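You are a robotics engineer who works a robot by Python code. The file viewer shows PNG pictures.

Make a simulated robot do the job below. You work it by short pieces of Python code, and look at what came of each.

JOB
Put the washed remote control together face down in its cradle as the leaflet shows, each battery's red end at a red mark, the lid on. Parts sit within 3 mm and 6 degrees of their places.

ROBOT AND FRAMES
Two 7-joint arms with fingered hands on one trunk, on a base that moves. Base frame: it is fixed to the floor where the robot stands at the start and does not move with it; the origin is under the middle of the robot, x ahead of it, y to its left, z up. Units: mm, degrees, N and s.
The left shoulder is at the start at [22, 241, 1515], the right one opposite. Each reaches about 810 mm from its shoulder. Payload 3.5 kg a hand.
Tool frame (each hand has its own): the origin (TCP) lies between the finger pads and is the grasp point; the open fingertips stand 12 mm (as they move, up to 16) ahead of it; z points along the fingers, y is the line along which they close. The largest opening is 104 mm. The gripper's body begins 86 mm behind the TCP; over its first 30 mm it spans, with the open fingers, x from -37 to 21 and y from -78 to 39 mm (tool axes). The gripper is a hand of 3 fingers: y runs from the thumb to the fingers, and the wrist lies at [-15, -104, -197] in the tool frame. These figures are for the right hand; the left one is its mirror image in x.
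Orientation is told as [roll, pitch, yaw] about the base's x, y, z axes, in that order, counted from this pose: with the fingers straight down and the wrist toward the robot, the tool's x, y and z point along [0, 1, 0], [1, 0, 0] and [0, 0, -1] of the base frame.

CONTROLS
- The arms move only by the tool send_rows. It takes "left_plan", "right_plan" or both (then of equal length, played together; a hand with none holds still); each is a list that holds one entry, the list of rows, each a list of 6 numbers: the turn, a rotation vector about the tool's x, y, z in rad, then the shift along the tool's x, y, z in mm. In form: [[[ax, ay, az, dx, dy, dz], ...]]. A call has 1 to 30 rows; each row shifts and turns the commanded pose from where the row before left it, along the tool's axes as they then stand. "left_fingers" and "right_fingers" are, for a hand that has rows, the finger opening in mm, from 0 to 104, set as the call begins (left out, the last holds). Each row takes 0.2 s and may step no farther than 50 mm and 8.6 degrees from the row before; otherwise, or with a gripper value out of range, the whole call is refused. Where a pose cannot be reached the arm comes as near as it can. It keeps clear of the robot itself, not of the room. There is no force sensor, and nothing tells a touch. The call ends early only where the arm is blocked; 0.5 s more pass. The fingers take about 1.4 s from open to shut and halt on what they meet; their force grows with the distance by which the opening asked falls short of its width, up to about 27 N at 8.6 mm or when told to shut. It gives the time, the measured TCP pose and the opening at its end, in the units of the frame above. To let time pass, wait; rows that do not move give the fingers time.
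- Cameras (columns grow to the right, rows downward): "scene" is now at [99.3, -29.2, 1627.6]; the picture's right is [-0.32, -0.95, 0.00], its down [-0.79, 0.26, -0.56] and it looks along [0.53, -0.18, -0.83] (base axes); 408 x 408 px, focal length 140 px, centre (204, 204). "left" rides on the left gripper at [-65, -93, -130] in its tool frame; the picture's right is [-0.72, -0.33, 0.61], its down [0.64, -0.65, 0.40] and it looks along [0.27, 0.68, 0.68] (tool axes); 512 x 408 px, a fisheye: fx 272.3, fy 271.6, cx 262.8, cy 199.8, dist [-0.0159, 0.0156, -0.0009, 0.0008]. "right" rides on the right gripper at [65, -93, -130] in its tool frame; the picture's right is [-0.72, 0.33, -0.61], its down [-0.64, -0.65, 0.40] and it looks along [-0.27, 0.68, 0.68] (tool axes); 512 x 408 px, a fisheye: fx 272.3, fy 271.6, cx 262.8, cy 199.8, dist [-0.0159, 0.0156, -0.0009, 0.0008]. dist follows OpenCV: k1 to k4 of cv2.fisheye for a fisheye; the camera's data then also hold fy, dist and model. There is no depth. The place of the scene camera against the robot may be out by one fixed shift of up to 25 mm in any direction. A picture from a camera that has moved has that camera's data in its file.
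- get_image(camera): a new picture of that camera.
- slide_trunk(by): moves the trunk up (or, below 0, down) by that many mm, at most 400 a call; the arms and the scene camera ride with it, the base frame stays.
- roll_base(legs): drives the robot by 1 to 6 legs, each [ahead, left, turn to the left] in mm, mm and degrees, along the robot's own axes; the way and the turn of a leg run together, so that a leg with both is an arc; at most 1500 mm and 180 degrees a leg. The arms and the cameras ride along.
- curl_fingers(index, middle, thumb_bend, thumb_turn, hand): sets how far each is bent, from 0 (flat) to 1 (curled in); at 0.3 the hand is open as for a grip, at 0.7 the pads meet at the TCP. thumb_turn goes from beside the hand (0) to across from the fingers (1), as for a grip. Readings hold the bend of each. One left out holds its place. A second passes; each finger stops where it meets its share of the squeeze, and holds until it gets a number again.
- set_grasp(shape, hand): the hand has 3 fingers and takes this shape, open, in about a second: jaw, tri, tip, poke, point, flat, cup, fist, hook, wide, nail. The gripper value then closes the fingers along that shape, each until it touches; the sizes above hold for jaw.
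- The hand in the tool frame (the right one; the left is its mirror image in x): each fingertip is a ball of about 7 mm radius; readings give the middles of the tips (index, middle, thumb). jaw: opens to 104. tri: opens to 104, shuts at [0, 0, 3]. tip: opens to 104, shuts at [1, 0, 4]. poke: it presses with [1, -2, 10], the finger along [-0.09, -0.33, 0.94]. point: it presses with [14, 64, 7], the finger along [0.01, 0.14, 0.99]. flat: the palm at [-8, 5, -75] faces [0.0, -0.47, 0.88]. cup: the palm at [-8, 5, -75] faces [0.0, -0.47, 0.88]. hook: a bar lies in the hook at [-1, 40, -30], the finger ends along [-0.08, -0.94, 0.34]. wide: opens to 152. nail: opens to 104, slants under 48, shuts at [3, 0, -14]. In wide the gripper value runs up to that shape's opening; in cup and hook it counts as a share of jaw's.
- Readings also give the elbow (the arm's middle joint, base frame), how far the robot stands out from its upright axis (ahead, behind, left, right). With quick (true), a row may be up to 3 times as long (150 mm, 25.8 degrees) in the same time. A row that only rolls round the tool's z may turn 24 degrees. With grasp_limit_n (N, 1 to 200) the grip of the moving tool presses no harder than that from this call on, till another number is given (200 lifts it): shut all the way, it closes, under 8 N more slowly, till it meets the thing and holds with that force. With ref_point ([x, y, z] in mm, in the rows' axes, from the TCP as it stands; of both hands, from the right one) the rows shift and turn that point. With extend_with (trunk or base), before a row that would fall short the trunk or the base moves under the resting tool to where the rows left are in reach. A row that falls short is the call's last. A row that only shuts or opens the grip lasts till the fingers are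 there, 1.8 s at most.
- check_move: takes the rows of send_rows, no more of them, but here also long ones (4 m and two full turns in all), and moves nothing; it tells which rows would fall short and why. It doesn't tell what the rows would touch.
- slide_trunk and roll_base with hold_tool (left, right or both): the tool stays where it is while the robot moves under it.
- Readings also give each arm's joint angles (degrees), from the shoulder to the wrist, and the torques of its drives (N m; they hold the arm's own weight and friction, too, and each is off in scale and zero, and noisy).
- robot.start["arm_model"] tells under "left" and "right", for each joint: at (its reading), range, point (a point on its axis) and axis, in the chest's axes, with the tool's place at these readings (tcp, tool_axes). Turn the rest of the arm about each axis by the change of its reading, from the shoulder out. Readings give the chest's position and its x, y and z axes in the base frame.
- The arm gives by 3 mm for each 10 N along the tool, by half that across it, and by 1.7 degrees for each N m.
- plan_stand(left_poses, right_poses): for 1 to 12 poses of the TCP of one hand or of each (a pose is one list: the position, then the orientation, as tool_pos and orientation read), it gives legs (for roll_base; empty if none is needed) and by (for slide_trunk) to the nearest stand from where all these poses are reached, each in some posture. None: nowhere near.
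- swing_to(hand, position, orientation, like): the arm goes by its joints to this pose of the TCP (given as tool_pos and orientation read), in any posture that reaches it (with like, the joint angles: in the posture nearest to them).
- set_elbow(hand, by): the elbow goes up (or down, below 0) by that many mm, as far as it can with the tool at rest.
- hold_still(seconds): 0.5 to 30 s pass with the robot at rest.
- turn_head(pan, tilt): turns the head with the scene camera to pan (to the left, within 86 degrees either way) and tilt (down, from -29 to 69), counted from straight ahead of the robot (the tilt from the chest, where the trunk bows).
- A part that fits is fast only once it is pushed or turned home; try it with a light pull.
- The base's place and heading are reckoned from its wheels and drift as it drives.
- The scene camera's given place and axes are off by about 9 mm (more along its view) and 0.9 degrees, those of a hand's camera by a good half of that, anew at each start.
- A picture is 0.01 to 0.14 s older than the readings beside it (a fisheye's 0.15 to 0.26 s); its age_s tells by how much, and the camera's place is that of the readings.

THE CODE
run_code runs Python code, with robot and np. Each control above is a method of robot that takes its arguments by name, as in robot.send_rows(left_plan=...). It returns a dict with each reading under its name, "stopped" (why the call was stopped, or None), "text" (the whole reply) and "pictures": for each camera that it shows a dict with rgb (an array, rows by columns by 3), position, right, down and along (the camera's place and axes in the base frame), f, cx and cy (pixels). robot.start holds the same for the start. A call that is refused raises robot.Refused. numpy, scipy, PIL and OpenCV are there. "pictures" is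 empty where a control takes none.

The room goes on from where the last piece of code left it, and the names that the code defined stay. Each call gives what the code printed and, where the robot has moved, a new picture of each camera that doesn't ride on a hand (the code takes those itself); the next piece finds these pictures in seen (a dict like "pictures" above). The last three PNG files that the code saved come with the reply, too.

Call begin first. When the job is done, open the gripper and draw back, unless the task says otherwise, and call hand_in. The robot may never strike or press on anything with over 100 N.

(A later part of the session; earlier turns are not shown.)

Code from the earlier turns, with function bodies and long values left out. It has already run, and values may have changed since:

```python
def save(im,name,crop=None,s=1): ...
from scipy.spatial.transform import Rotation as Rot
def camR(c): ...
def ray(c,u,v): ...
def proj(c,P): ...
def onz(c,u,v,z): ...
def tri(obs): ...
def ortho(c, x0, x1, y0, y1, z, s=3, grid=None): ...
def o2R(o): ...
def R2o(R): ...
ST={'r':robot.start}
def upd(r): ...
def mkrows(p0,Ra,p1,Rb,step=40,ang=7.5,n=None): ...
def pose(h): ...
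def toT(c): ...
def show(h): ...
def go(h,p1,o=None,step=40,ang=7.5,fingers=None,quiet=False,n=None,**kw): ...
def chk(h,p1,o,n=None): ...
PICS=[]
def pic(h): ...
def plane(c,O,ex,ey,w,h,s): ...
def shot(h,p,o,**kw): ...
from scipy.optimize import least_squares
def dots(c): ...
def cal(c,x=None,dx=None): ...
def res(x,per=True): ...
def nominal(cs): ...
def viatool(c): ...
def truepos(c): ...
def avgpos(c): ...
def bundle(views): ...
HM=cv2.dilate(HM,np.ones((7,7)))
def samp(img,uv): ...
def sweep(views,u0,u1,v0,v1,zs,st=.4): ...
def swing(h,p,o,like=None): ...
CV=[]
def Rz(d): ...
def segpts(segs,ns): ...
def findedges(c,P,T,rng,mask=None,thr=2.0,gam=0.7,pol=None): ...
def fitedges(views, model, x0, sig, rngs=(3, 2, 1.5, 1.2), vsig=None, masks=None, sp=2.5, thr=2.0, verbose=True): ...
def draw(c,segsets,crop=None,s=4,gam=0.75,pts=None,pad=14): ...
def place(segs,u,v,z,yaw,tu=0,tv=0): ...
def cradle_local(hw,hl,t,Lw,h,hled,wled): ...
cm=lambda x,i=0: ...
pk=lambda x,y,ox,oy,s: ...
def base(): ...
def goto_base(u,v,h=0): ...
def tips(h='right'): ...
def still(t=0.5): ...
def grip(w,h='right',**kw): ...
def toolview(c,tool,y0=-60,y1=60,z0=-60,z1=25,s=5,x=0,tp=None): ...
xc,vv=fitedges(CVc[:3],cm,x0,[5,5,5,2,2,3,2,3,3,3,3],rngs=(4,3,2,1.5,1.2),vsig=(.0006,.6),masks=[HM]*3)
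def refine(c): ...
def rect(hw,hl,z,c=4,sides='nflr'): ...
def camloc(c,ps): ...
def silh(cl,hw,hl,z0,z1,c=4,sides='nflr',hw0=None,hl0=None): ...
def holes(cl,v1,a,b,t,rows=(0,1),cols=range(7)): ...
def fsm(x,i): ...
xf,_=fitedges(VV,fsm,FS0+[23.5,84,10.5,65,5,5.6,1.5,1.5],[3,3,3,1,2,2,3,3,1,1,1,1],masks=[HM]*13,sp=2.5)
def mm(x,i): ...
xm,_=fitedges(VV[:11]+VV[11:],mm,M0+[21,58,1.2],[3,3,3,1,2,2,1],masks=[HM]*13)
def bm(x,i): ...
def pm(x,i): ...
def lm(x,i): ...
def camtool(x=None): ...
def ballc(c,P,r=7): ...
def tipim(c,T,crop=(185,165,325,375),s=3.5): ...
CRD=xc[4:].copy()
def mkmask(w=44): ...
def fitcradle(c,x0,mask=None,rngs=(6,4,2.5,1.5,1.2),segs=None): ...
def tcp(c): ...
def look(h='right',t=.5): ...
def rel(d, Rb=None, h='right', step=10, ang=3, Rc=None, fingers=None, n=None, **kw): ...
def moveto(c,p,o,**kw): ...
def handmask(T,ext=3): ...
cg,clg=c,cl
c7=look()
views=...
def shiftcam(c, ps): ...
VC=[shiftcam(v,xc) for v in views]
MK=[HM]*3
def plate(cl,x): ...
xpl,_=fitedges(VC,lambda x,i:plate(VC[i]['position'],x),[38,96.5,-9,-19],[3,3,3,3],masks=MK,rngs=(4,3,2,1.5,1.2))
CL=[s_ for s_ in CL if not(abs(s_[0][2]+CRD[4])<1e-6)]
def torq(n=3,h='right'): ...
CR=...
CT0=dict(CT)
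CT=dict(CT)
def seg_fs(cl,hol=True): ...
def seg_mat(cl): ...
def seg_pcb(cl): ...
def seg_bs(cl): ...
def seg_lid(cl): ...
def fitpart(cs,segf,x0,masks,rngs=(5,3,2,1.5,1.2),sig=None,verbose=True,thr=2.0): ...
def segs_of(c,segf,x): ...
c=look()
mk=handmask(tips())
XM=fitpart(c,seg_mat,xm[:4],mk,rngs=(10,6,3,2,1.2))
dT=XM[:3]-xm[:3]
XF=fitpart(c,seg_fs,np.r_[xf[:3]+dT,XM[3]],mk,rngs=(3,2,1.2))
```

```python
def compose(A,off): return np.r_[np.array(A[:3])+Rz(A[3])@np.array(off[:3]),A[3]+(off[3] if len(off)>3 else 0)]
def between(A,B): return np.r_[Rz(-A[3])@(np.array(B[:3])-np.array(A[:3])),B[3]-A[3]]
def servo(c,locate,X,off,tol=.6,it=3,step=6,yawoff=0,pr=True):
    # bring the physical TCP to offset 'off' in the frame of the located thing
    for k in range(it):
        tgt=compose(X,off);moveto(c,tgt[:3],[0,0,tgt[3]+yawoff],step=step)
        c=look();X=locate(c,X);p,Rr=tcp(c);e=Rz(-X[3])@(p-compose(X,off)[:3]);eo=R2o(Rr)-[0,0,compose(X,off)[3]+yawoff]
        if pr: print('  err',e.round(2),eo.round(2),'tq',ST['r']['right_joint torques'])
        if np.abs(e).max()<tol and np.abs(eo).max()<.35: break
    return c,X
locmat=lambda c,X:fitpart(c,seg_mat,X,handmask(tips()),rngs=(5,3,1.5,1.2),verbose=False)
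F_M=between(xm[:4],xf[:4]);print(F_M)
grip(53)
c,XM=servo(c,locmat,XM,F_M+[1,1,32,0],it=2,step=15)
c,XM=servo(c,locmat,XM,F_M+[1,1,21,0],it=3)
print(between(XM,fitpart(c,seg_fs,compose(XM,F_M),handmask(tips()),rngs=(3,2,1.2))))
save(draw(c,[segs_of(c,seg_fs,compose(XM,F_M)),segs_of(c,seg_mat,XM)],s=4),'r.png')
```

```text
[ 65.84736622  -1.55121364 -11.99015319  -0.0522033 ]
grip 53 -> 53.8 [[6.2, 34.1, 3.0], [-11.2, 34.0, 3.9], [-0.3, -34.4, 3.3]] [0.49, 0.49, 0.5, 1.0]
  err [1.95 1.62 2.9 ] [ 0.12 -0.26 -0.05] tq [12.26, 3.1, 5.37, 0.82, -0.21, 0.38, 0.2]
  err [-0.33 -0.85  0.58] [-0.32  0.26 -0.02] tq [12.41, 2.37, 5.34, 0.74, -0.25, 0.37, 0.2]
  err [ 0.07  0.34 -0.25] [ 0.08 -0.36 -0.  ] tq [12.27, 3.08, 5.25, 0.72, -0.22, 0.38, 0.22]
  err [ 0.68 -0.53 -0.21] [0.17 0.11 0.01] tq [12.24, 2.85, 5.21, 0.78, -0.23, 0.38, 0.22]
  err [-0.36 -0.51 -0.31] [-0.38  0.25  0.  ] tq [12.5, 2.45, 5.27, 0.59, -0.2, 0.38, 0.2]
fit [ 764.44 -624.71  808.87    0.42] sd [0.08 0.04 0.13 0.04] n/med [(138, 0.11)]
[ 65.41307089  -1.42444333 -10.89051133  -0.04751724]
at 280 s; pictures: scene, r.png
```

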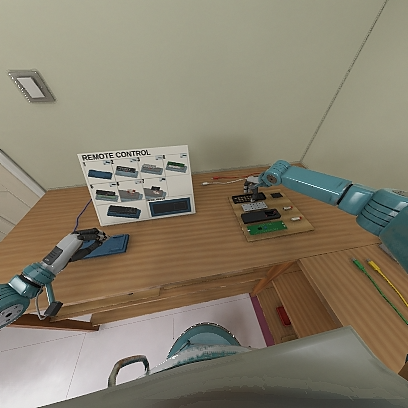

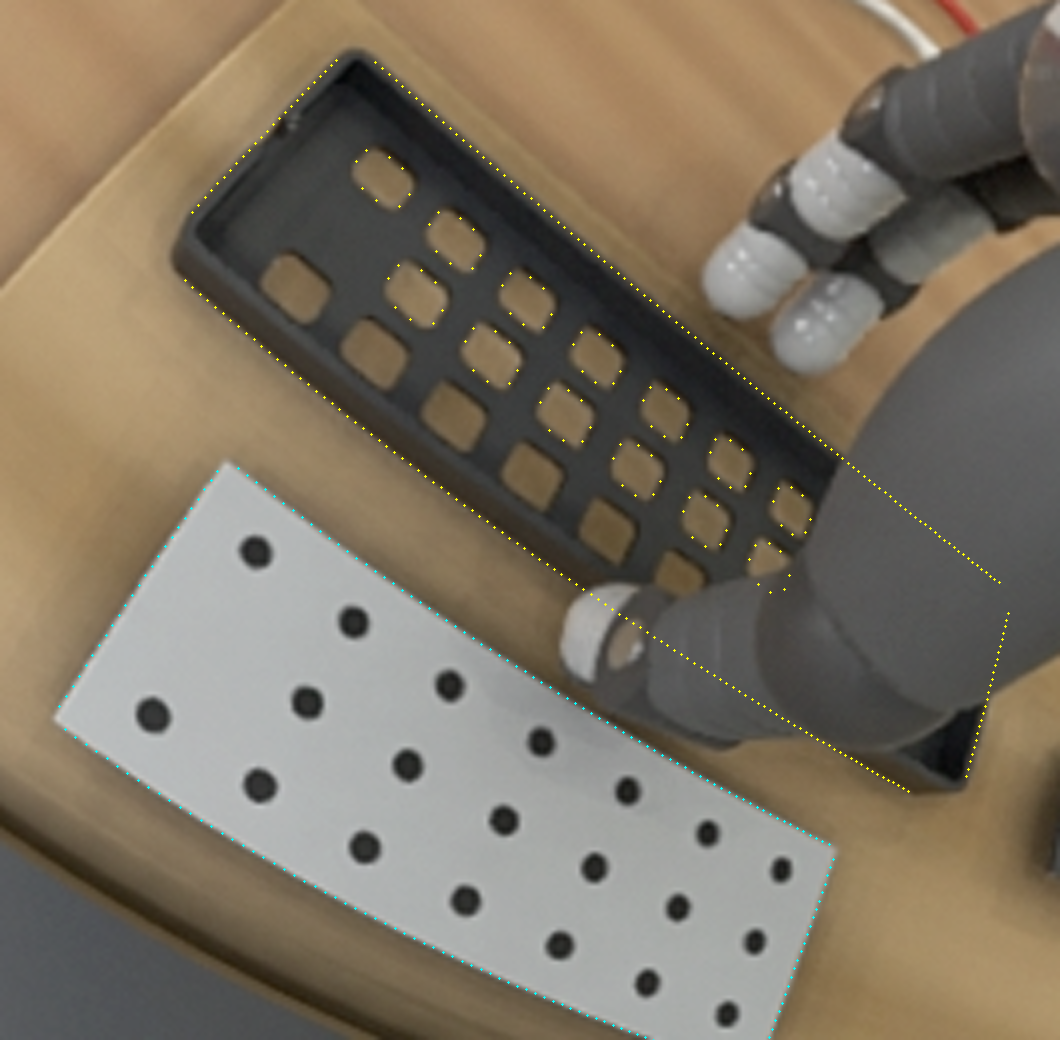

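```python
def servo(c,locate,X,off,tol=.6,it=3,step=6,yawoff=0,pr=True,otol=.45):
    for k in range(it):
        tgt=compose(X,off);p,Rr=tcp(c);eo=R2o(Rr)-[0,0,tgt[3]+yawoff];eo=(eo+180)%360-180
        corr=np.where(np.abs(eo)>1,eo,np.where(np.abs(eo)>[otol,otol,.15],eo*[.5,.5,.9],0))
        moveto(c,tgt[:3],R2o(Rr)-corr,step=step)
        c=look();X=locate(c,X);p,Rr=tcp(c);e=Rz(-X[3])@(p-compose(X,off)[:3]);eo=R2o(Rr)-[0,0,compose(X,off)[3]+yawoff];eo=(eo+180)%360-180
        if pr: print('  err',e.round(2),eo.round(2),'tq',ST['r']['right_joint torques'])
        if np.abs(e).max()<tol and np.abs(eo).max()<otol: break
    return c,X
c,XM=servo(c,locmat,XM,F_M+[1,1,16,0],it=1,step=2)
c,XM=servo(c,locmat,XM,F_M+[1,1,12.7,0],it=2,step=1.5)
a=draw(c,[segs_of(c,seg_fs,compose(XM,F_M))],crop=(50,100,330,380),s=2.5)
grip(0,grasp_limit_n=8);still(1)
c=look();XM=locmat(c,XM);print('mat->shell',between(XM,fitpart(c,seg_fs,compose(XM,F_M),handmask(tips()),rngs=(3,2,1.2))),ST['r']['right_joint torques'])
b=draw(c,[segs_of(c,seg_fs,compose(XM,F_M))],crop=(50,100,330,380),s=2.5)
save(np.hstack([a,b]),'r.png')
```

```text
err [0.14 0.58 0.54] [-0.33  0.28 -0.01] tq [12.47, 2.74, 5.18, 0.81, -0.22, 0.37, 0.2]
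  err [-0.28 -0.43 -1.18] [-0.22  0.3   0.01] tq [12.39, 2.82, 5.16, 0.73, -0.22, 0.37, 0.2]
  err [-0.02  0.52 -0.19] [-0.26  0.31  0.03] tq [12.25, 2.56, 5.16, 0.73, -0.22, 0.37, 0.21]
grip 0 -> 43.7 [[5.7, 28.7, 4.3], [-11.0, 27.8, 4.0], [0.2, -30.6, 3.8]] [0.54, 0.54, 0.53, 1.0]
fit [ 762.4  -624.31  810.04    0.26] sd [0.08 0.04 0.16 0.04] n/med [(123, 0.17)]
mat->shell [ 64.21931445  -1.62590631 -10.25702495  -0.16649869] [12.15, 2.8, 5.04, 0.73, -0.19, 0.36, 0.22]
at 287 s; pictures: scene, r.png
```

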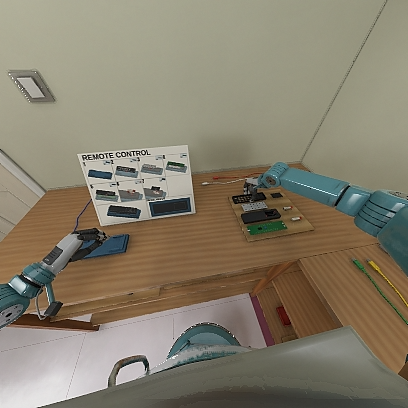

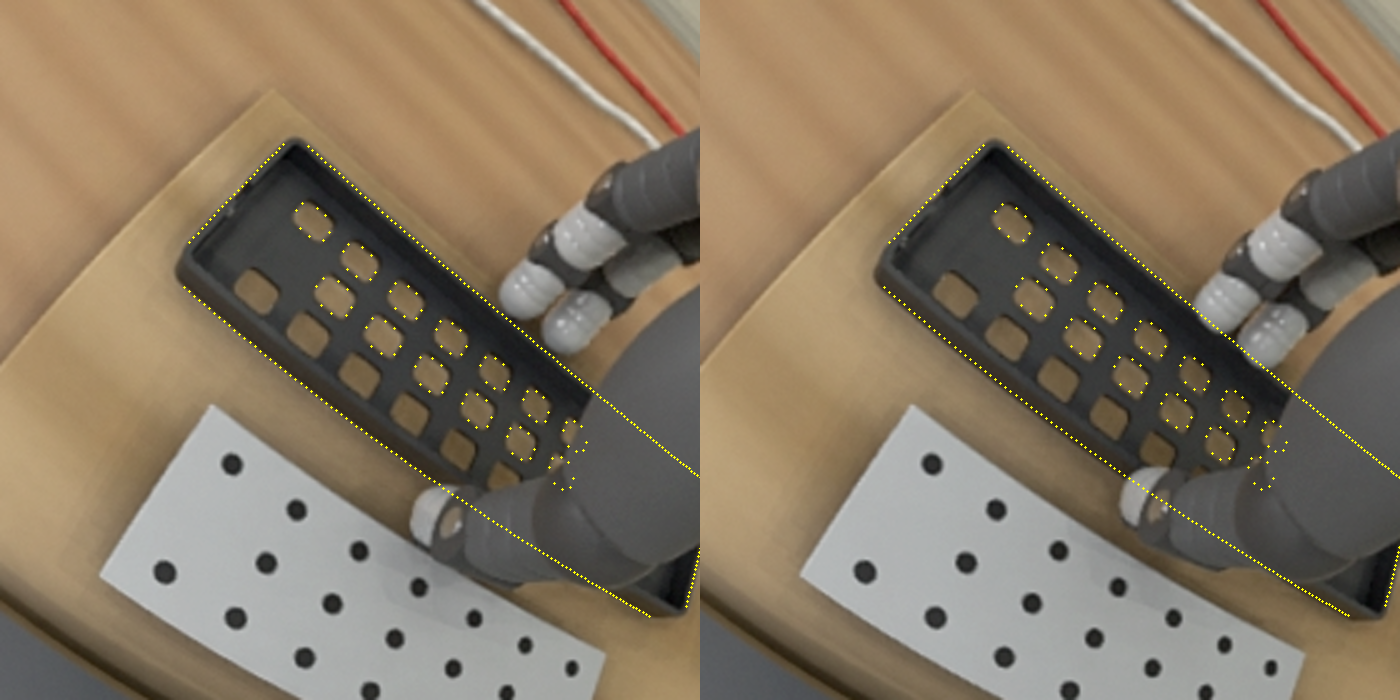

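```python
def pose6(p,Rm): return np.r_[p,Rot.from_matrix(Rm).as_euler('xyz',degrees=True)[[2,0,1]]]
def R6(x): return Rot.from_euler('xyz',[x[4] if len(x)>4 else 0,x[5] if len(x)>5 else 0,x[3]],degrees=True).as_matrix()
def tohand(c,x): p,Rr=tcp(c);return Rr.T@(np.array(x[:3])-p),Rr.T@R6(x)
def fromhand(c,H): p,Rr=tcp(c);return pose6(p+Rr@H[0],Rr@H[1])
HH=tohand(c,np.r_[compose(XM,F_M),0,0])
rel([0,0,12],step=3);rel([0,0,40],step=10)
c=look();X=fitpart(c,seg_fs,fromhand(c,HH),handmask(tips()));HH=tohand(c,X);print(HH[0],ST['r']['right_width'],tips())
save(draw(c,[segs_of(c,seg_fs,X)],s=4),'r.png')
```

```text
fit [ 764.4  -625.52  858.52   -2.89   -4.49    8.97] sd [0.16 0.07 0.26 0.21 0.33 0.26] n/med [(97, 0.24)]
[-2.31917527 -1.24200877 14.401977  ] 36.0 [[  5.6  24.8   3.7]
 [-10.6  24.7   3.8]
 [  0.3 -27.2   3.1]]
at 291 s; pictures: scene, r.png
```

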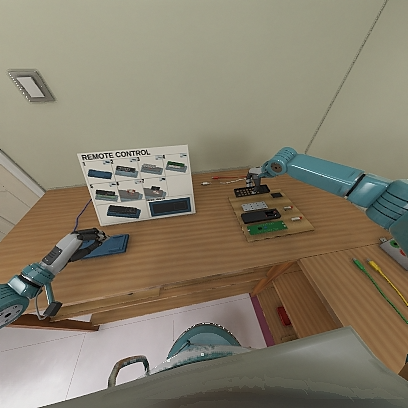

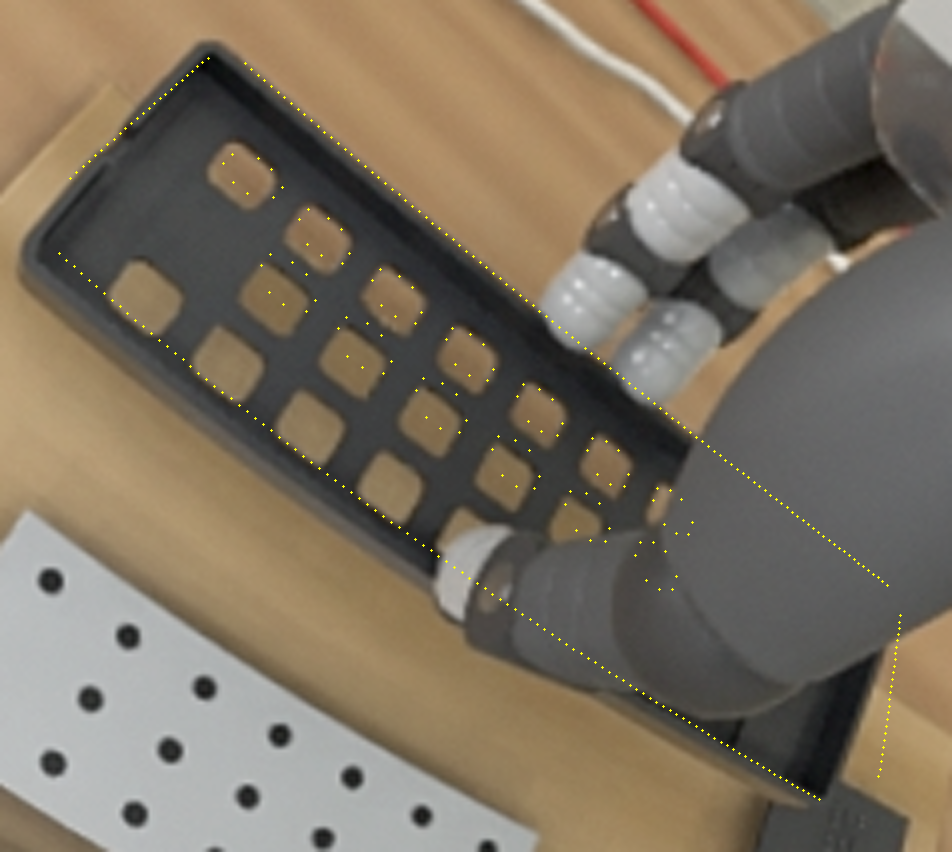

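```python
rel([0,0,-44],step=15)
c=look();print(ST['r']['right_width'],tips(),ST['r']['right_joint torques'],tcp(c)[0])
a=draw(c,[[]],crop=(50,100,330,380),s=2.5)
save(a,'r.png')
```

```text
36.0 [[  5.6  24.8   3.7]
 [-10.6  24.7   3.8]
 [  0.3 -27.2   3.1]] [12.63, 3.17, 5.33, 0.75, -0.23, 0.37, 0.21] [ 766.30710707 -622.02264736  828.58905625]
at 292 s; pictures: scene, r.png
```

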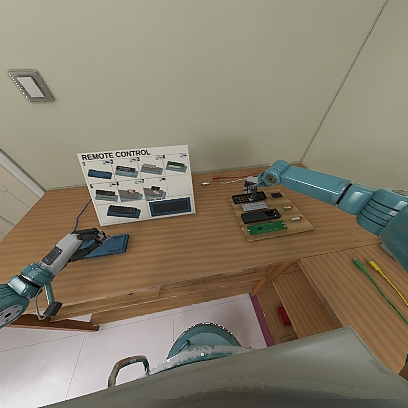

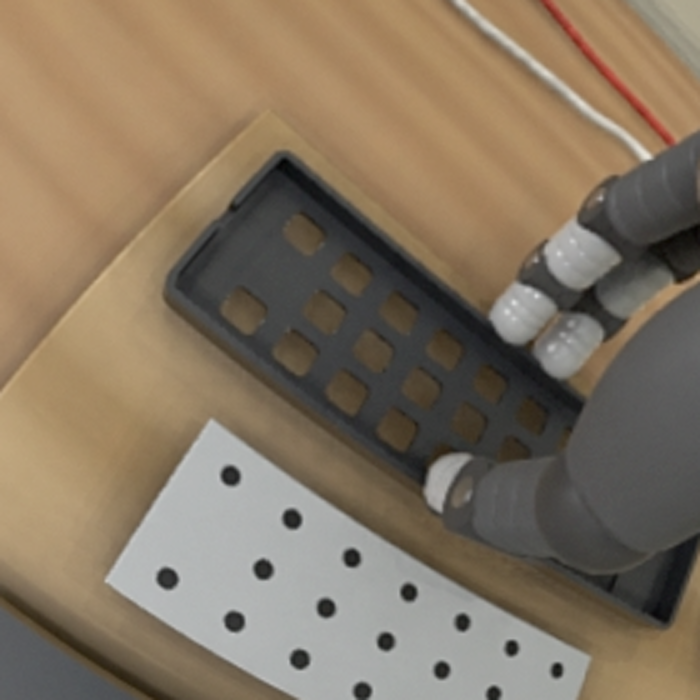

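```python
cprev=cal(PICS[-2])
def holefit(c,pts,x0):
    # pts: {(row,col):(px,py)}
    K=list(pts);Pl=np.array([(13*r_,66.04-16*k,.9) for r_,k in K]);q=np.array([pts[k] for k in K])
    s=least_squares(lambda x:(proj(c,Pl@R6(x).T+x[:3])-q).ravel(),x0);return s.x,np.abs(s.fun).max()
pts={k:pk(*v,50,100,2.5) for k,v in {(1,0):(303,233),(1,1):(351,274),(1,2):(398,312),(1,3):(445,349),(1,4):(489,384),(0,1):(325,311),(0,2):(373,350),(0,3):(421,386),(0,4):(467,423),(-1,0):(243,311),(-1,1):(296,352),(-1,2):(346,392),(-1,3):(397,429)}.items()}
X,e=holefit(c,pts,np.r_[compose(XM,F_M),0,0]);print(X,e)
X=fitpart(c,seg_fs,X,handmask(tips()),rngs=(2,1.5,1.2));print(tohand(c,X)[0])
XM=locmat(c,XM);print(between(XM,X))
save(draw(c,[segs_of(c,seg_fs,X)],s=4),'r.png')
X2=fitpart(cprev,seg_fs,fromhand(cprev,tohand(c,X)),handmask(tips()),rngs=(3,2,1.5,1.2))
save(draw(cprev,[segs_of(cprev,seg_fs,X2)],s=4),'l.png');print(tohand(cprev,X2)[0])
```

```text
[ 762.44525827 -623.7748276   813.18436952    1.16398892    0.14461065   -8.11584175] 0.7165929601688674
fit [ 761.56 -623.75  814.09    1.04    0.47   -7.63] sd [0.11 0.04 0.15 0.08 0.22 0.61] n/med [(128, 0.12)]
[-1.59651828 -4.68338881 14.53009565]
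[62.35765918  0.31594343 -6.37061382  0.5989332 ]
fit [ 760.91 -624.88  858.82    0.86   -0.1    -7.67] sd [0.1  0.04 0.15 0.07 0.19 0.48] n/med [(126, 0.09)]
[-1.66248478 -4.73579733 14.12314762]
at 292 s; pictures: r.png, l.png
```

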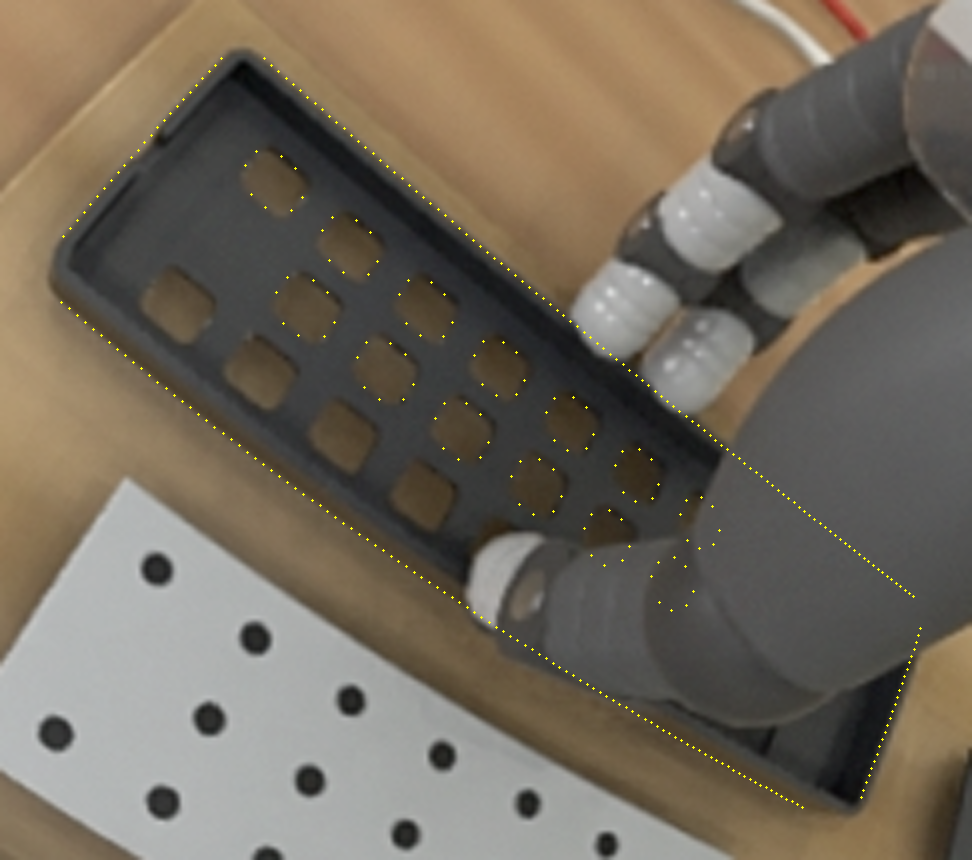

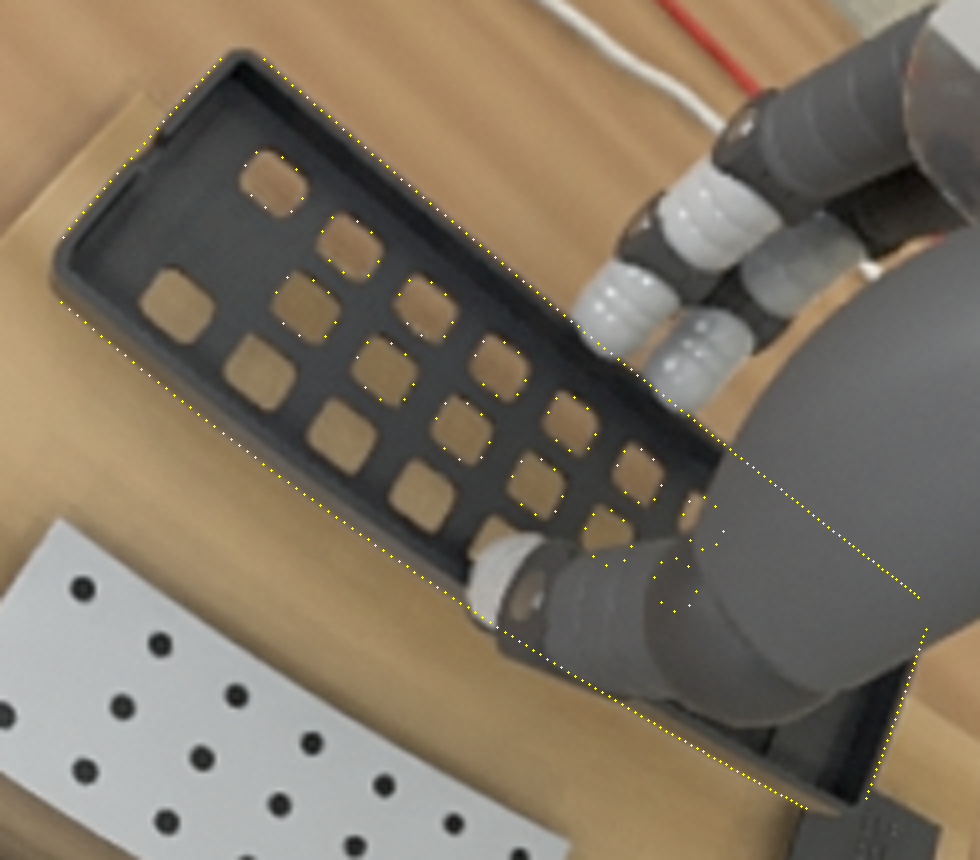

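```python
rel([0,0,-3.5],step=1.5)
grip(52)
c=look();XM=locmat(c,XM);print(between(XM,np.r_[tcp(c)[0],0]))
X=fitpart(c,seg_fs,compose(XM,F_M+[-2,1,0,0]),handmask(tips()),rngs=(5,3,2,1.5,1.2));print(between(XM,X),tohand(c,X)[0])
save(draw(c,[segs_of(c,seg_fs,X)],s=4),'r.png')
```

```text
grip 52 -> 52.9 [[6.4, 32.6, 4.3], [-10.7, 32.3, 3.9], [0.1, -34.8, 3.3]] [0.5, 0.5, 0.48, 1.0]
[66.30778247  0.94142608  5.68399035 -0.36639316]
fit [ 765.27 -623.44  804.81    0.38] sd [0.15 0.07 0.28 0.06] n/med [(62, 0.37)]
[ 66.35088446   0.03455    -16.306124     0.01581848] [-0.78895133  0.16747672 21.99235041]
at 296 s; pictures: scene, r.png
```

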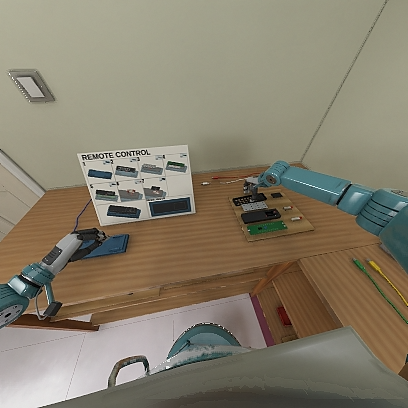

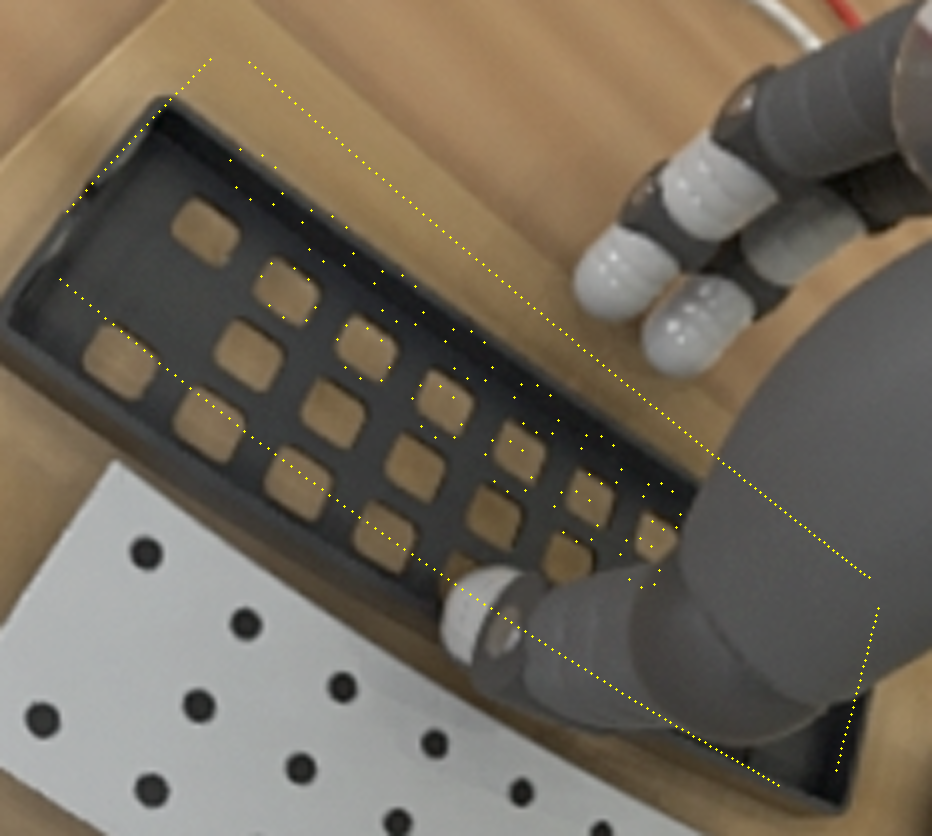

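```python
def cropof(c,segsets,pad=14):
    uv=np.vstack([proj(c,np.array(sg).reshape(-1,3)) for sg in segsets if len(sg)]);lo=np.maximum(uv.min(0)-pad,0);return int(lo[0]),int(lo[1])
o_=cropof(c,[segs_of(c,seg_fs,X)])
pts={k:pk(*v,*o_,4) for k,v in {(1,0):(205,231),(1,1):(286,291),(1,2):(365,347),(1,3):(443,402),(1,4):(520,452),(1,5):(588,498),(0,1):(249,354),(0,2):(333,413),(0,3):(414,466),(0,4):(492,516),(0,5):(566,558),(-1,0):(119,361),(-1,1):(208,425),(-1,2):(297,484),(-1,3):(384,539)}.items()}
X,e=holefit(c,pts,np.r_[compose(XM,F_M),0,0]);print(X,e)
X=fitpart(c,seg_fs,X,handmask(tips()),rngs=(2,1.5,1.2));H_=tohand(c,X);print(H_[0],between(XM,X))
for P in [(-24,0,9.3),(-24,0,0),(24,0,9.3),(24,0,0)]: print(P,(H_[0]+H_[1]@P).round(1),(X[:3]+R6(X)@P).round(1))
save(draw(c,[segs_of(c,seg_fs,X)],s=4),'r.png');print(torq())
```

```text
[ 753.65837579 -623.25026352  808.58267464    5.17601208    0.94923163   -0.87541451] 0.7642392358362144
fit [ 753.16 -623.32  809.61    4.57    0.08   -1.63] sd [0.1  0.04 0.17 0.07 0.2  0.43] n/med [(141, 0.08)]
[ -0.62329421 -11.96994814  17.25525631] [ 54.24132141   0.22791583 -11.50058514   4.19967188]
(-24, 0, 9.3) [ -2.5 -36.2   8.8] [ 729.  -625.3  818.2]
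(-24, 0, 0) [ -2.4 -35.9  18.1] [ 729.2 -625.2  808.9]
(24, 0, 9.3) [ 1.1 11.6  7.1] [ 776.8 -621.4  819.6]
(24, 0, 0) [ 1.1 12.  16.4] [ 777.1 -621.4  810.3]
[10.71        2.50666667  4.24333333  0.50333333 -0.15        0.16        0.19333333]
at 298 s; pictures: scene, r.png
```

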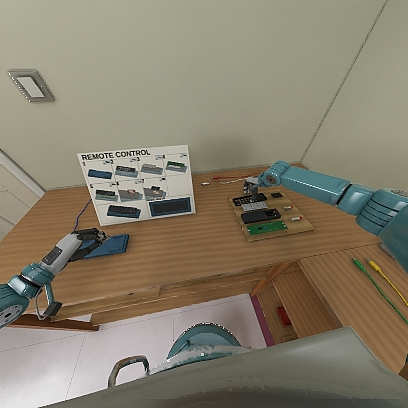

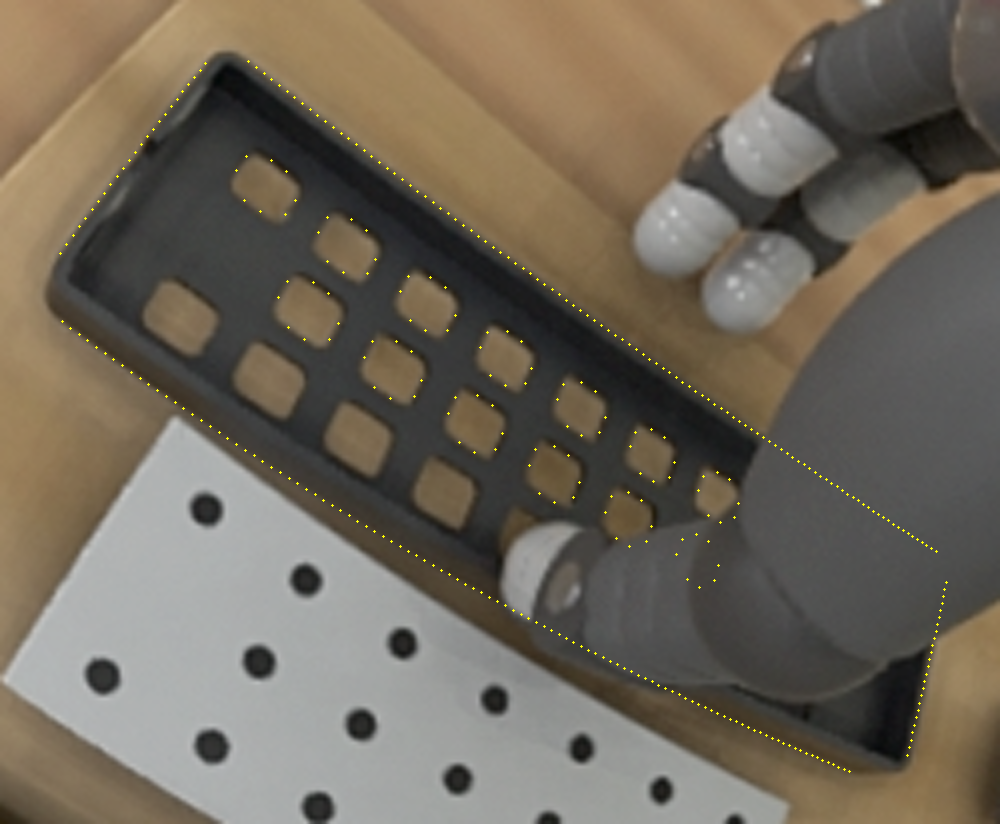

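```python
rel([0,0,25],step=3)
c=look();XM=locmat(c,XM);X=fitpart(c,seg_fs,X[:4],handmask(tips()),rngs=(3,2,1.5,1.2));F_M2=between(XM,X);print(F_M2)
save(draw(c,[segs_of(c,seg_fs,X)],s=4),'r.png')
rel([0,0,15],step=8)
grip(20,grasp_limit_n=200)
c=look()
c,XM=servo(c,locmat,XM,[12,-88,18,0],it=1,step=15)
c,XM=servo(c,locmat,XM,[12,-88,4,0],it=1,step=3)
for k in range(8):
    c=look();XM=locmat(c,XM);h_=tcp(c)[0][2]-XM[2]+12;tq=torq(2)
    print(k,'height over tray',round(h_,2),tq.round(2),tips()[:,2])
    if k==0: t0=tq
    if t0[0]-tq[0]>2: break
    rel([0,0,-1.2],step=1.5)
rel([0,0,35],step=10)
```

```text
fit [ 752.05 -623.64  807.61    4.13] sd [0.08 0.05 0.17 0.05] n/med [(131, 0.33)]
[ 53.06503473   0.48591853 -12.26934375   3.72007966]
grip 20 -> 18.5 [[6.6, 17.7, 4.0], [-10.5, 17.0, 4.8], [-0.5, -16.8, 3.0]] [0.63, 0.63, 0.64, 1.0]
  err [ 1.89  0.21 -0.29] [-0.23  0.36  0.06] tq [10.38, 3.77, 5.54, 0.32, -0.17, 0.39, 0.22]
  err [-1.22  0.37  0.04] [-0.34  0.28  0.02] tq [10.25, 4.18, 5.5, 0.36, -0.12, 0.4, 0.2]
0 height over tray 16.28 [ 9.82  4.52  5.5   0.35 -0.15  0.4   0.22] [4.  4.8 3. ]
1 height over tray 14.07 [ 9.88  4.54  5.5   0.38 -0.16  0.41  0.2 ] [4.  4.8 3. ]
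2 height over tray 13.12 [ 9.94  4.56  5.46  0.36 -0.15  0.4   0.2 ] [4.  4.8 3. ]
3 height over tray 11.8 [ 9.97  4.51  5.48  0.36 -0.15  0.4   0.2 ] [4.  4.8 3. ]
4 height over tray 10.92 [ 9.96  4.54  5.44  0.34 -0.15  0.41  0.2 ] [4.  4.8 3. ]
5 height over tray 10.2 [ 9.32  4.43  5.    0.26 -0.15  0.26  0.18] [4.  4.8 2.3]
6 height over tray 10.0 [ 8.47  3.69  4.14 -0.12 -0.04  0.12  0.12] [3.5 4.8 3.6]
7 height over tray 10.11 [ 7.38  3.9   3.34 -0.08 -0.08 -0.06  0.13] [4.8 4.8 2. ]
at 325 s; pictures: scene, r.png
```

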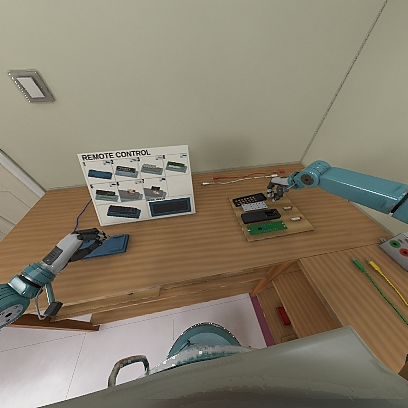

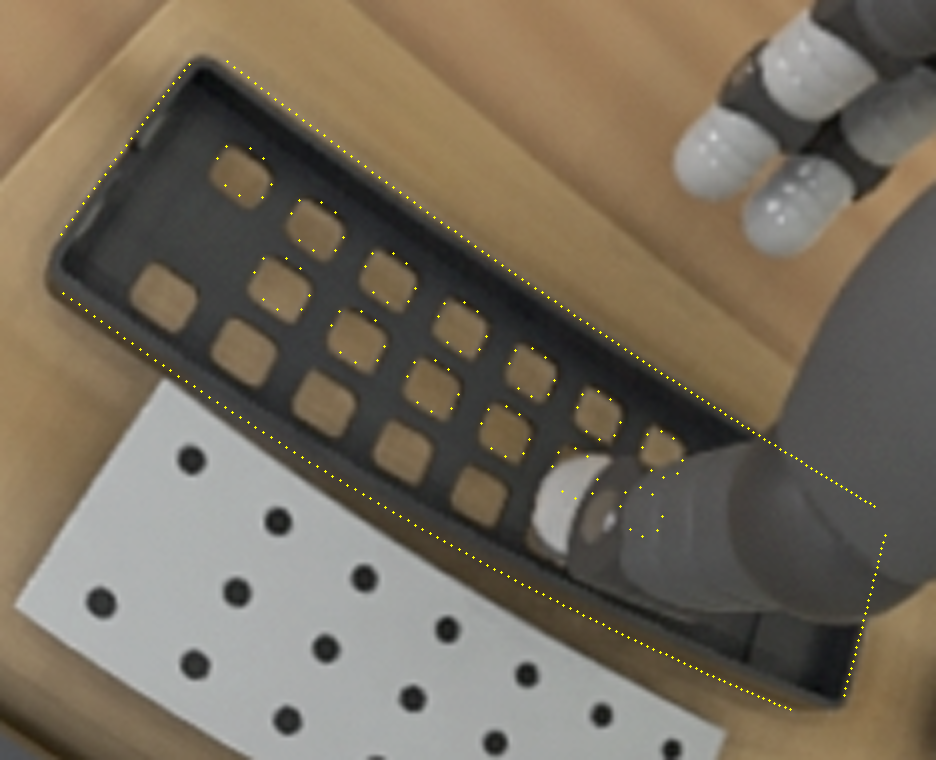

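```python
CT['position']=CT0['position']+0.3*np.array([.83,-1.19,-1.66])
c=look()
c,XM=servo(c,locmat,XM,[54,20,40,0],it=1,step=20)
grip(55)
c=look();XM=locmat(c,XM)
best=None
for du in (-2,0,2):
  for dy in (-1,1,2):
    x=fitpart(c,seg_fs,compose(XM,F_M2+[du,0,0,dy]),handmask(tips()),rngs=(3,2,1.5,1.2),sig=[6,6,.3,3],verbose=False)
    P,T,I=segpts(segs_of(c,seg_fs,x),[3]*len(segs_of(c,seg_fs,x)));q,n,ok=findedges(c,P,T,1.2,handmask(tips()));e=np.abs(((proj(c,P)-q)*n).sum(1));sc_=(ok&(e<.4)).sum()
    if best is None or sc_>best[0]: best=(sc_,x)
X=best[1];F_M2=between(XM,X);print(best[0],F_M2)
save(draw(c,[segs_of(c,seg_fs,X)],s=4),'r.png')
```

```text
err [ 1.07  0.95 -1.06] [-0.18 -0.03  0.01] tq [11.65, 2.97, 5.51, 0.85, -0.26, 0.38, 0.19]
grip 55 -> 53.4 [[6.2, 34.5, 4.0], [-11.2, 35.1, 3.6], [-0.2, -35.2, 3.3]] [0.49, 0.49, 0.5, 1.0]
107 [ 53.24833664   0.66040112 -11.55704227   5.91834666]
at 330 s; pictures: scene, r.png
```

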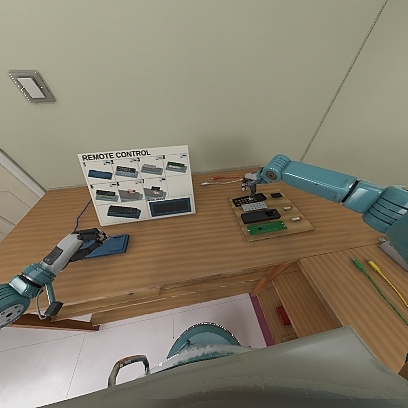

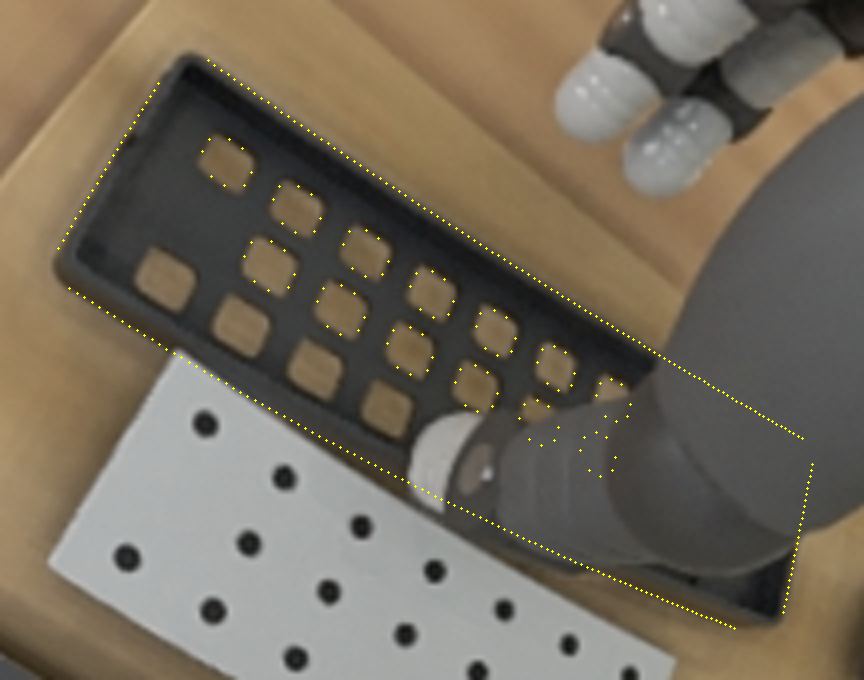

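```python
def locjoint(parts):
    # parts: list of (segf, offset) in the frame of X
    def loc(c,X,rngs=(4,3,1.5,1.2)):
        L_=[]
        for f,off in parts: L_+=place(f(camloc(c,compose(X,off))),*off)
        x,_=fitedges([c],lambda x,i:place(L_,*x),X,[3,3,1.5,.5],rngs=rngs,masks=[handmask(tips())],verbose=False);return x
    return loc
lj=locjoint([(seg_mat,[0,0,0,0]),(seg_fs,F_M2)])
F_M2[2]=-12
off=compose(F_M2,[0,72.5,0,0])
c,XM=servo(c,lj,XM,off+[0,0,34,0],it=2,step=15)
c,XM=servo(c,lj,XM,off+[0,0,21,0],it=2,step=4)
save(draw(c,[segs_of(c,seg_fs,compose(XM,F_M2)),segs_of(c,seg_mat,XM)],s=4),'r.png')
```

```text
err [-2.19 -0.72  0.72] [-0.28 -0.03  0.08] tq [11.92, 1.92, 5.58, 0.87, -0.29, 0.33, 0.21]
  err [-0.16  0.17 -0.06] [-0.2  -0.02  0.13] tq [11.93, 2.57, 5.55, 0.91, -0.29, 0.34, 0.21]
  err [ 0.92 -0.01  0.23] [-0.27  0.07  0.08] tq [12.17, 2.56, 5.48, 0.95, -0.27, 0.33, 0.2]
  err [-0.1   0.08  0.21] [-0.28  0.05  0.07] tq [12.18, 2.23, 5.45, 0.88, -0.28, 0.34, 0.2]
at 335 s; pictures: scene, r.png
```

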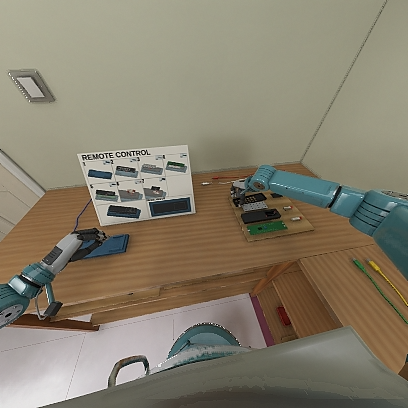

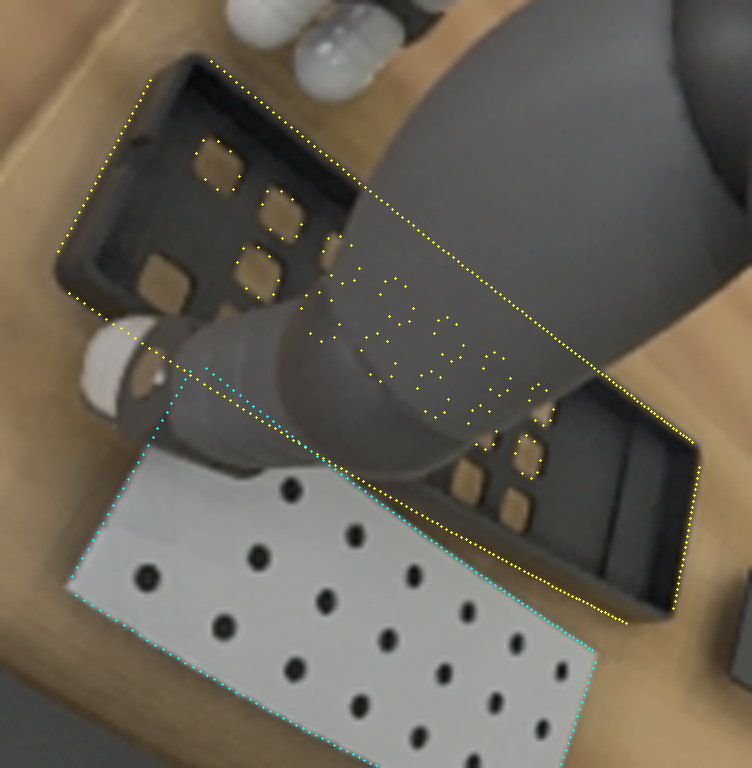

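```python
c,XM=servo(c,lj,XM,off+[0,0,14,0],it=1,step=3)
c,XM=servo(c,lj,XM,off+[0,0,11.6,0],it=3,step=1.5,tol=.45)
grip(0,grasp_limit_n=3);still(1);print(ST['r']['right_width'],tips())
c=look();XM=locmat(c,XM);X=fitpart(c,seg_fs,compose(XM,F_M2),handmask(tips()),rngs=(3,2,1.2),sig=[6,6,.5,3]);print(between(XM,X))
a=draw(c,[segs_of(c,seg_fs,X)],crop=(160,160,410,408),s=2.8)
tg=compose(XM,compose([68.5,0,-12,0],[0,72.5,11.8,0]));moveto(c,tg[:3],[0,0,tg[3]],step=2.5,ang=1)
c=look();XM=locmat(c,XM);X=fitpart(c,seg_fs,compose(XM,[68.5,0,-12,0]),handmask(tips()),rngs=(5,3,2,1.2),sig=[6,6,.5,3]);print(between(XM,X),ST['r']['right_width'],tips())
b=draw(c,[segs_of(c,seg_fs,X)],crop=(160,160,410,408),s=2.8)
save(np.hstack([a,b]),'r.png')
```

```text
err [ 0.36 -0.14 -0.66] [-0.33 -0.06  0.04] tq [12.41, 2.4, 5.45, 0.88, -0.28, 0.34, 0.2]
  err [ 0.52 -0.38  0.21] [-0.34  0.08  0.07] tq [12.26, 2.48, 5.42, 0.89, -0.28, 0.35, 0.2]
  err [-0.3   0.77 -0.61] [-0.31  0.09  0.11] tq [11.96, 2.55, 5.27, 0.86, -0.26, 0.3, 0.21]
  err [-0.5  -0.25  0.61] [-0.28  0.09  0.04] tq [12.19, 2.01, 5.42, 0.94, -0.28, 0.34, 0.2]
grip 0 -> 44.3 [[5.1, 29.5, 4.1], [-10.4, 28.6, 4.7], [0.1, -30.9, 2.8]] [0.53, 0.53, 0.52, 1.0]
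44.3 [[  5.1  29.5   4.1]
 [-10.4  28.6   4.7]
 [  0.1 -30.9   2.8]]
fit [ 750.31 -622.57  808.97    6.51] sd [0.1  0.08 0.13 0.07] n/med [(79, 0.12)]
[ 51.78080168   0.68651754 -11.66400107   6.16473827]
fit [ 767.47 -623.58  808.35    1.79] sd [0.1  0.08 0.15 0.08] n/med [(65, 0.06)]
[ 68.96938029  -0.7144191  -11.91532155   1.34047875] 43.7 [[  5.1  29.5   4.1]
 [-10.4  28.6   4.7]
 [ -1.4 -31.8   3. ]]
at 346 s; pictures: scene, r.png
```

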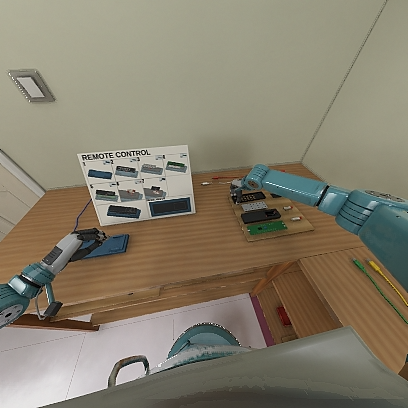

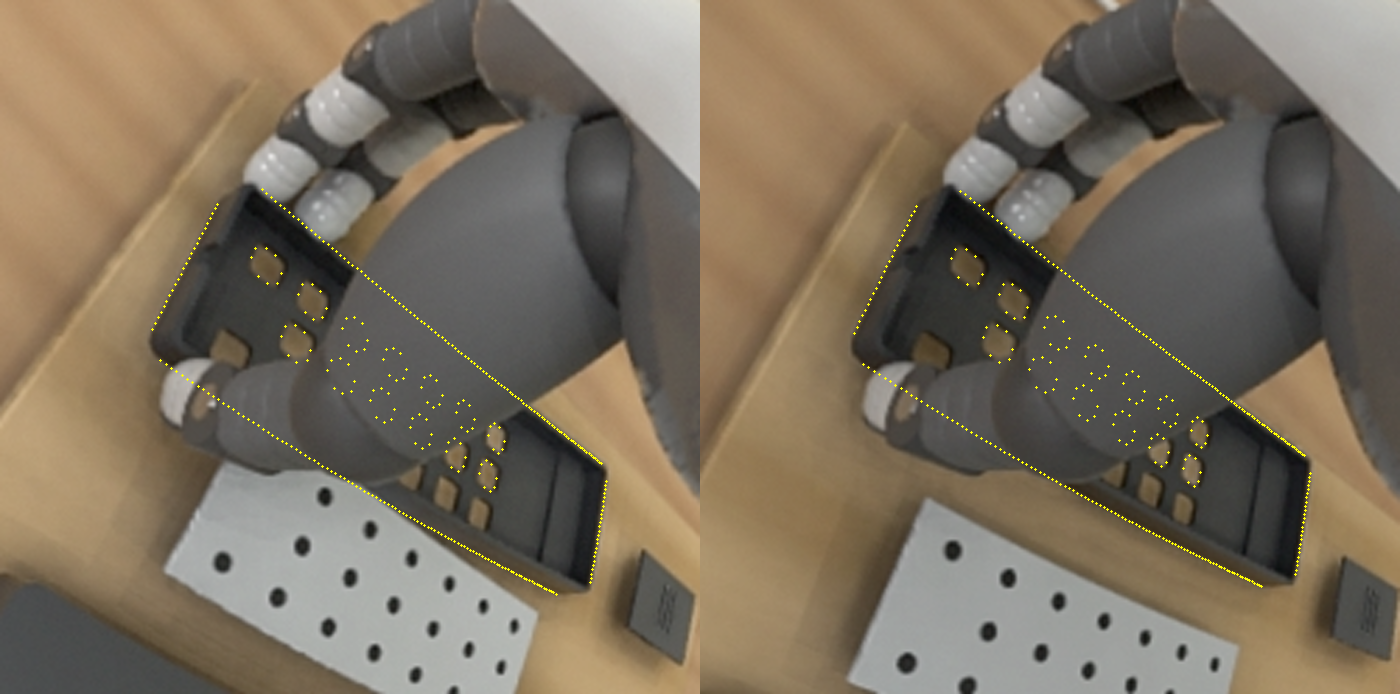

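```python
grip(54);rel([0,0,20],step=4)
c=look();XM=locmat(c,XM)
c,XM=servo(c,locmat,XM,[69,0,22,1.3],it=1,step=15)
X=fitpart(c,seg_fs,compose(XM,[69,-.7,-12,1.3]),handmask(tips()),rngs=(4,3,2,1.2),sig=[6,6,.4,3]);F_M2=between(XM,X);print(F_M2);F_M2[2]=-12
off=compose(F_M2,[1,0,0,0])
c,XM=servo(c,locmat,XM,off+[0,0,20,0],it=2,step=4)
c,XM=servo(c,locmat,XM,off+[0,0,13.5,0],it=1,step=3)
c,XM=servo(c,locmat,XM,off+[0,0,11.2,0],it=3,step=1.5,tol=.5)
grip(0,grasp_limit_n=4);still(1);print(ST['r']['right_width'],tips())
c=look();XM=locmat(c,XM);X=fitpart(c,seg_fs,np.r_[compose(XM,F_M2),0,0],handmask(tips()),rngs=(3,2,1.2));print(between(XM,X));HH=tohand(c,X);print(HH[0])
a=draw(c,[segs_of(c,seg_fs,X)],crop=(90,120,340,380),s=2.8)
rel([0,0,6],step=2)
c=look();X=fitpart(c,seg_fs,fromhand(c,HH),handmask(tips()),rngs=(4,3,2,1.2));HH=tohand(c,X);print(HH[0],ST['r']['right_width'],tips())
b=draw(c,[segs_of(c,seg_fs,X)],crop=(90,120,340,380),s=2.8)
save(np.hstack([a,b]),'r.png')
```

```text
grip 54 -> 54.1 [[5.9, 34.1, 4.7], [-11.1, 33.5, 3.9], [-1.2, -35.2, 3.6]] [0.49, 0.49, 0.49, 1.0]
  err [-2.84  1.09 -0.64] [ 0.21  0.14 -0.23] tq [12.6, 2.29, 5.29, 0.82, -0.22, 0.38, 0.22]
fit [ 767.07 -623.78  808.47    1.54] sd [0.07 0.04 0.13 0.04] n/med [(141, 0.11)]
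[ 68.28390432  -0.24656317 -11.19036107   1.04987113]
  err [1.35 0.24 1.2 ] [0.15 0.05 0.04] tq [12.57, 3.07, 5.17, 0.78, -0.19, 0.39, 0.2]
  err [ 0.16 -0.54  0.19] [0.1  0.03 0.04] tq [12.55, 2.77, 5.21, 0.68, -0.19, 0.39, 0.2]
  err [ 1.04  0.84 -0.69] [0.24 0.2  0.06] tq [12.69, 3.26, 5.09, 0.73, -0.21, 0.37, 0.2]
  err [ 0.08 -0.55  0.24] [0.25 0.   0.05] tq [11.16, 3.26, 4.36, 0.82, -0.12, 0.17, 0.22]
  err [ 0.03 -0.55  0.19] [ 0.25 -0.01  0.05] tq [11.14, 2.74, 4.24, 0.61, -0.07, 0.1, 0.2]
  err [-0.56  0.4   0.05] [ 0.2  -0.12  0.  ] tq [10.66, 2.59, 3.96, 0.88, 0.04, 0.07, 0.2]
grip 0 -> 43.8 [[6.7, 28.2, 4.7], [-11.2, 28.8, 3.8], [0.5, -30.8, 2.9]] [0.53, 0.53, 0.52, 1.0]
43.8 [[  6.7  28.2   4.7]
 [-11.2  28.8   3.8]
 [  0.5 -30.8   2.9]]
fit [ 765.84 -624.55  808.48    1.58    0.82    0.27] sd [0.11 0.04 0.16 0.11 0.21 0.28] n/med [(119, 0.1)]
[ 67.56011317  -0.16692382 -11.18629435   1.19168112]
[-0.73229466 -1.3472292  10.56972183]
fit [ 765.48 -623.92  814.34    1.45    1.04    0.7 ] sd [0.12 0.04 0.16 0.11 0.2  0.33] n/med [(120, 0.09)]
[-0.69523482 -1.74072304 10.16483107] 43.9 [[  6.7  28.2   4.7]
 [-11.2  28.8   3.8]
 [  0.5 -30.8   2.9]]
at 363 s; pictures: scene, r.png
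```

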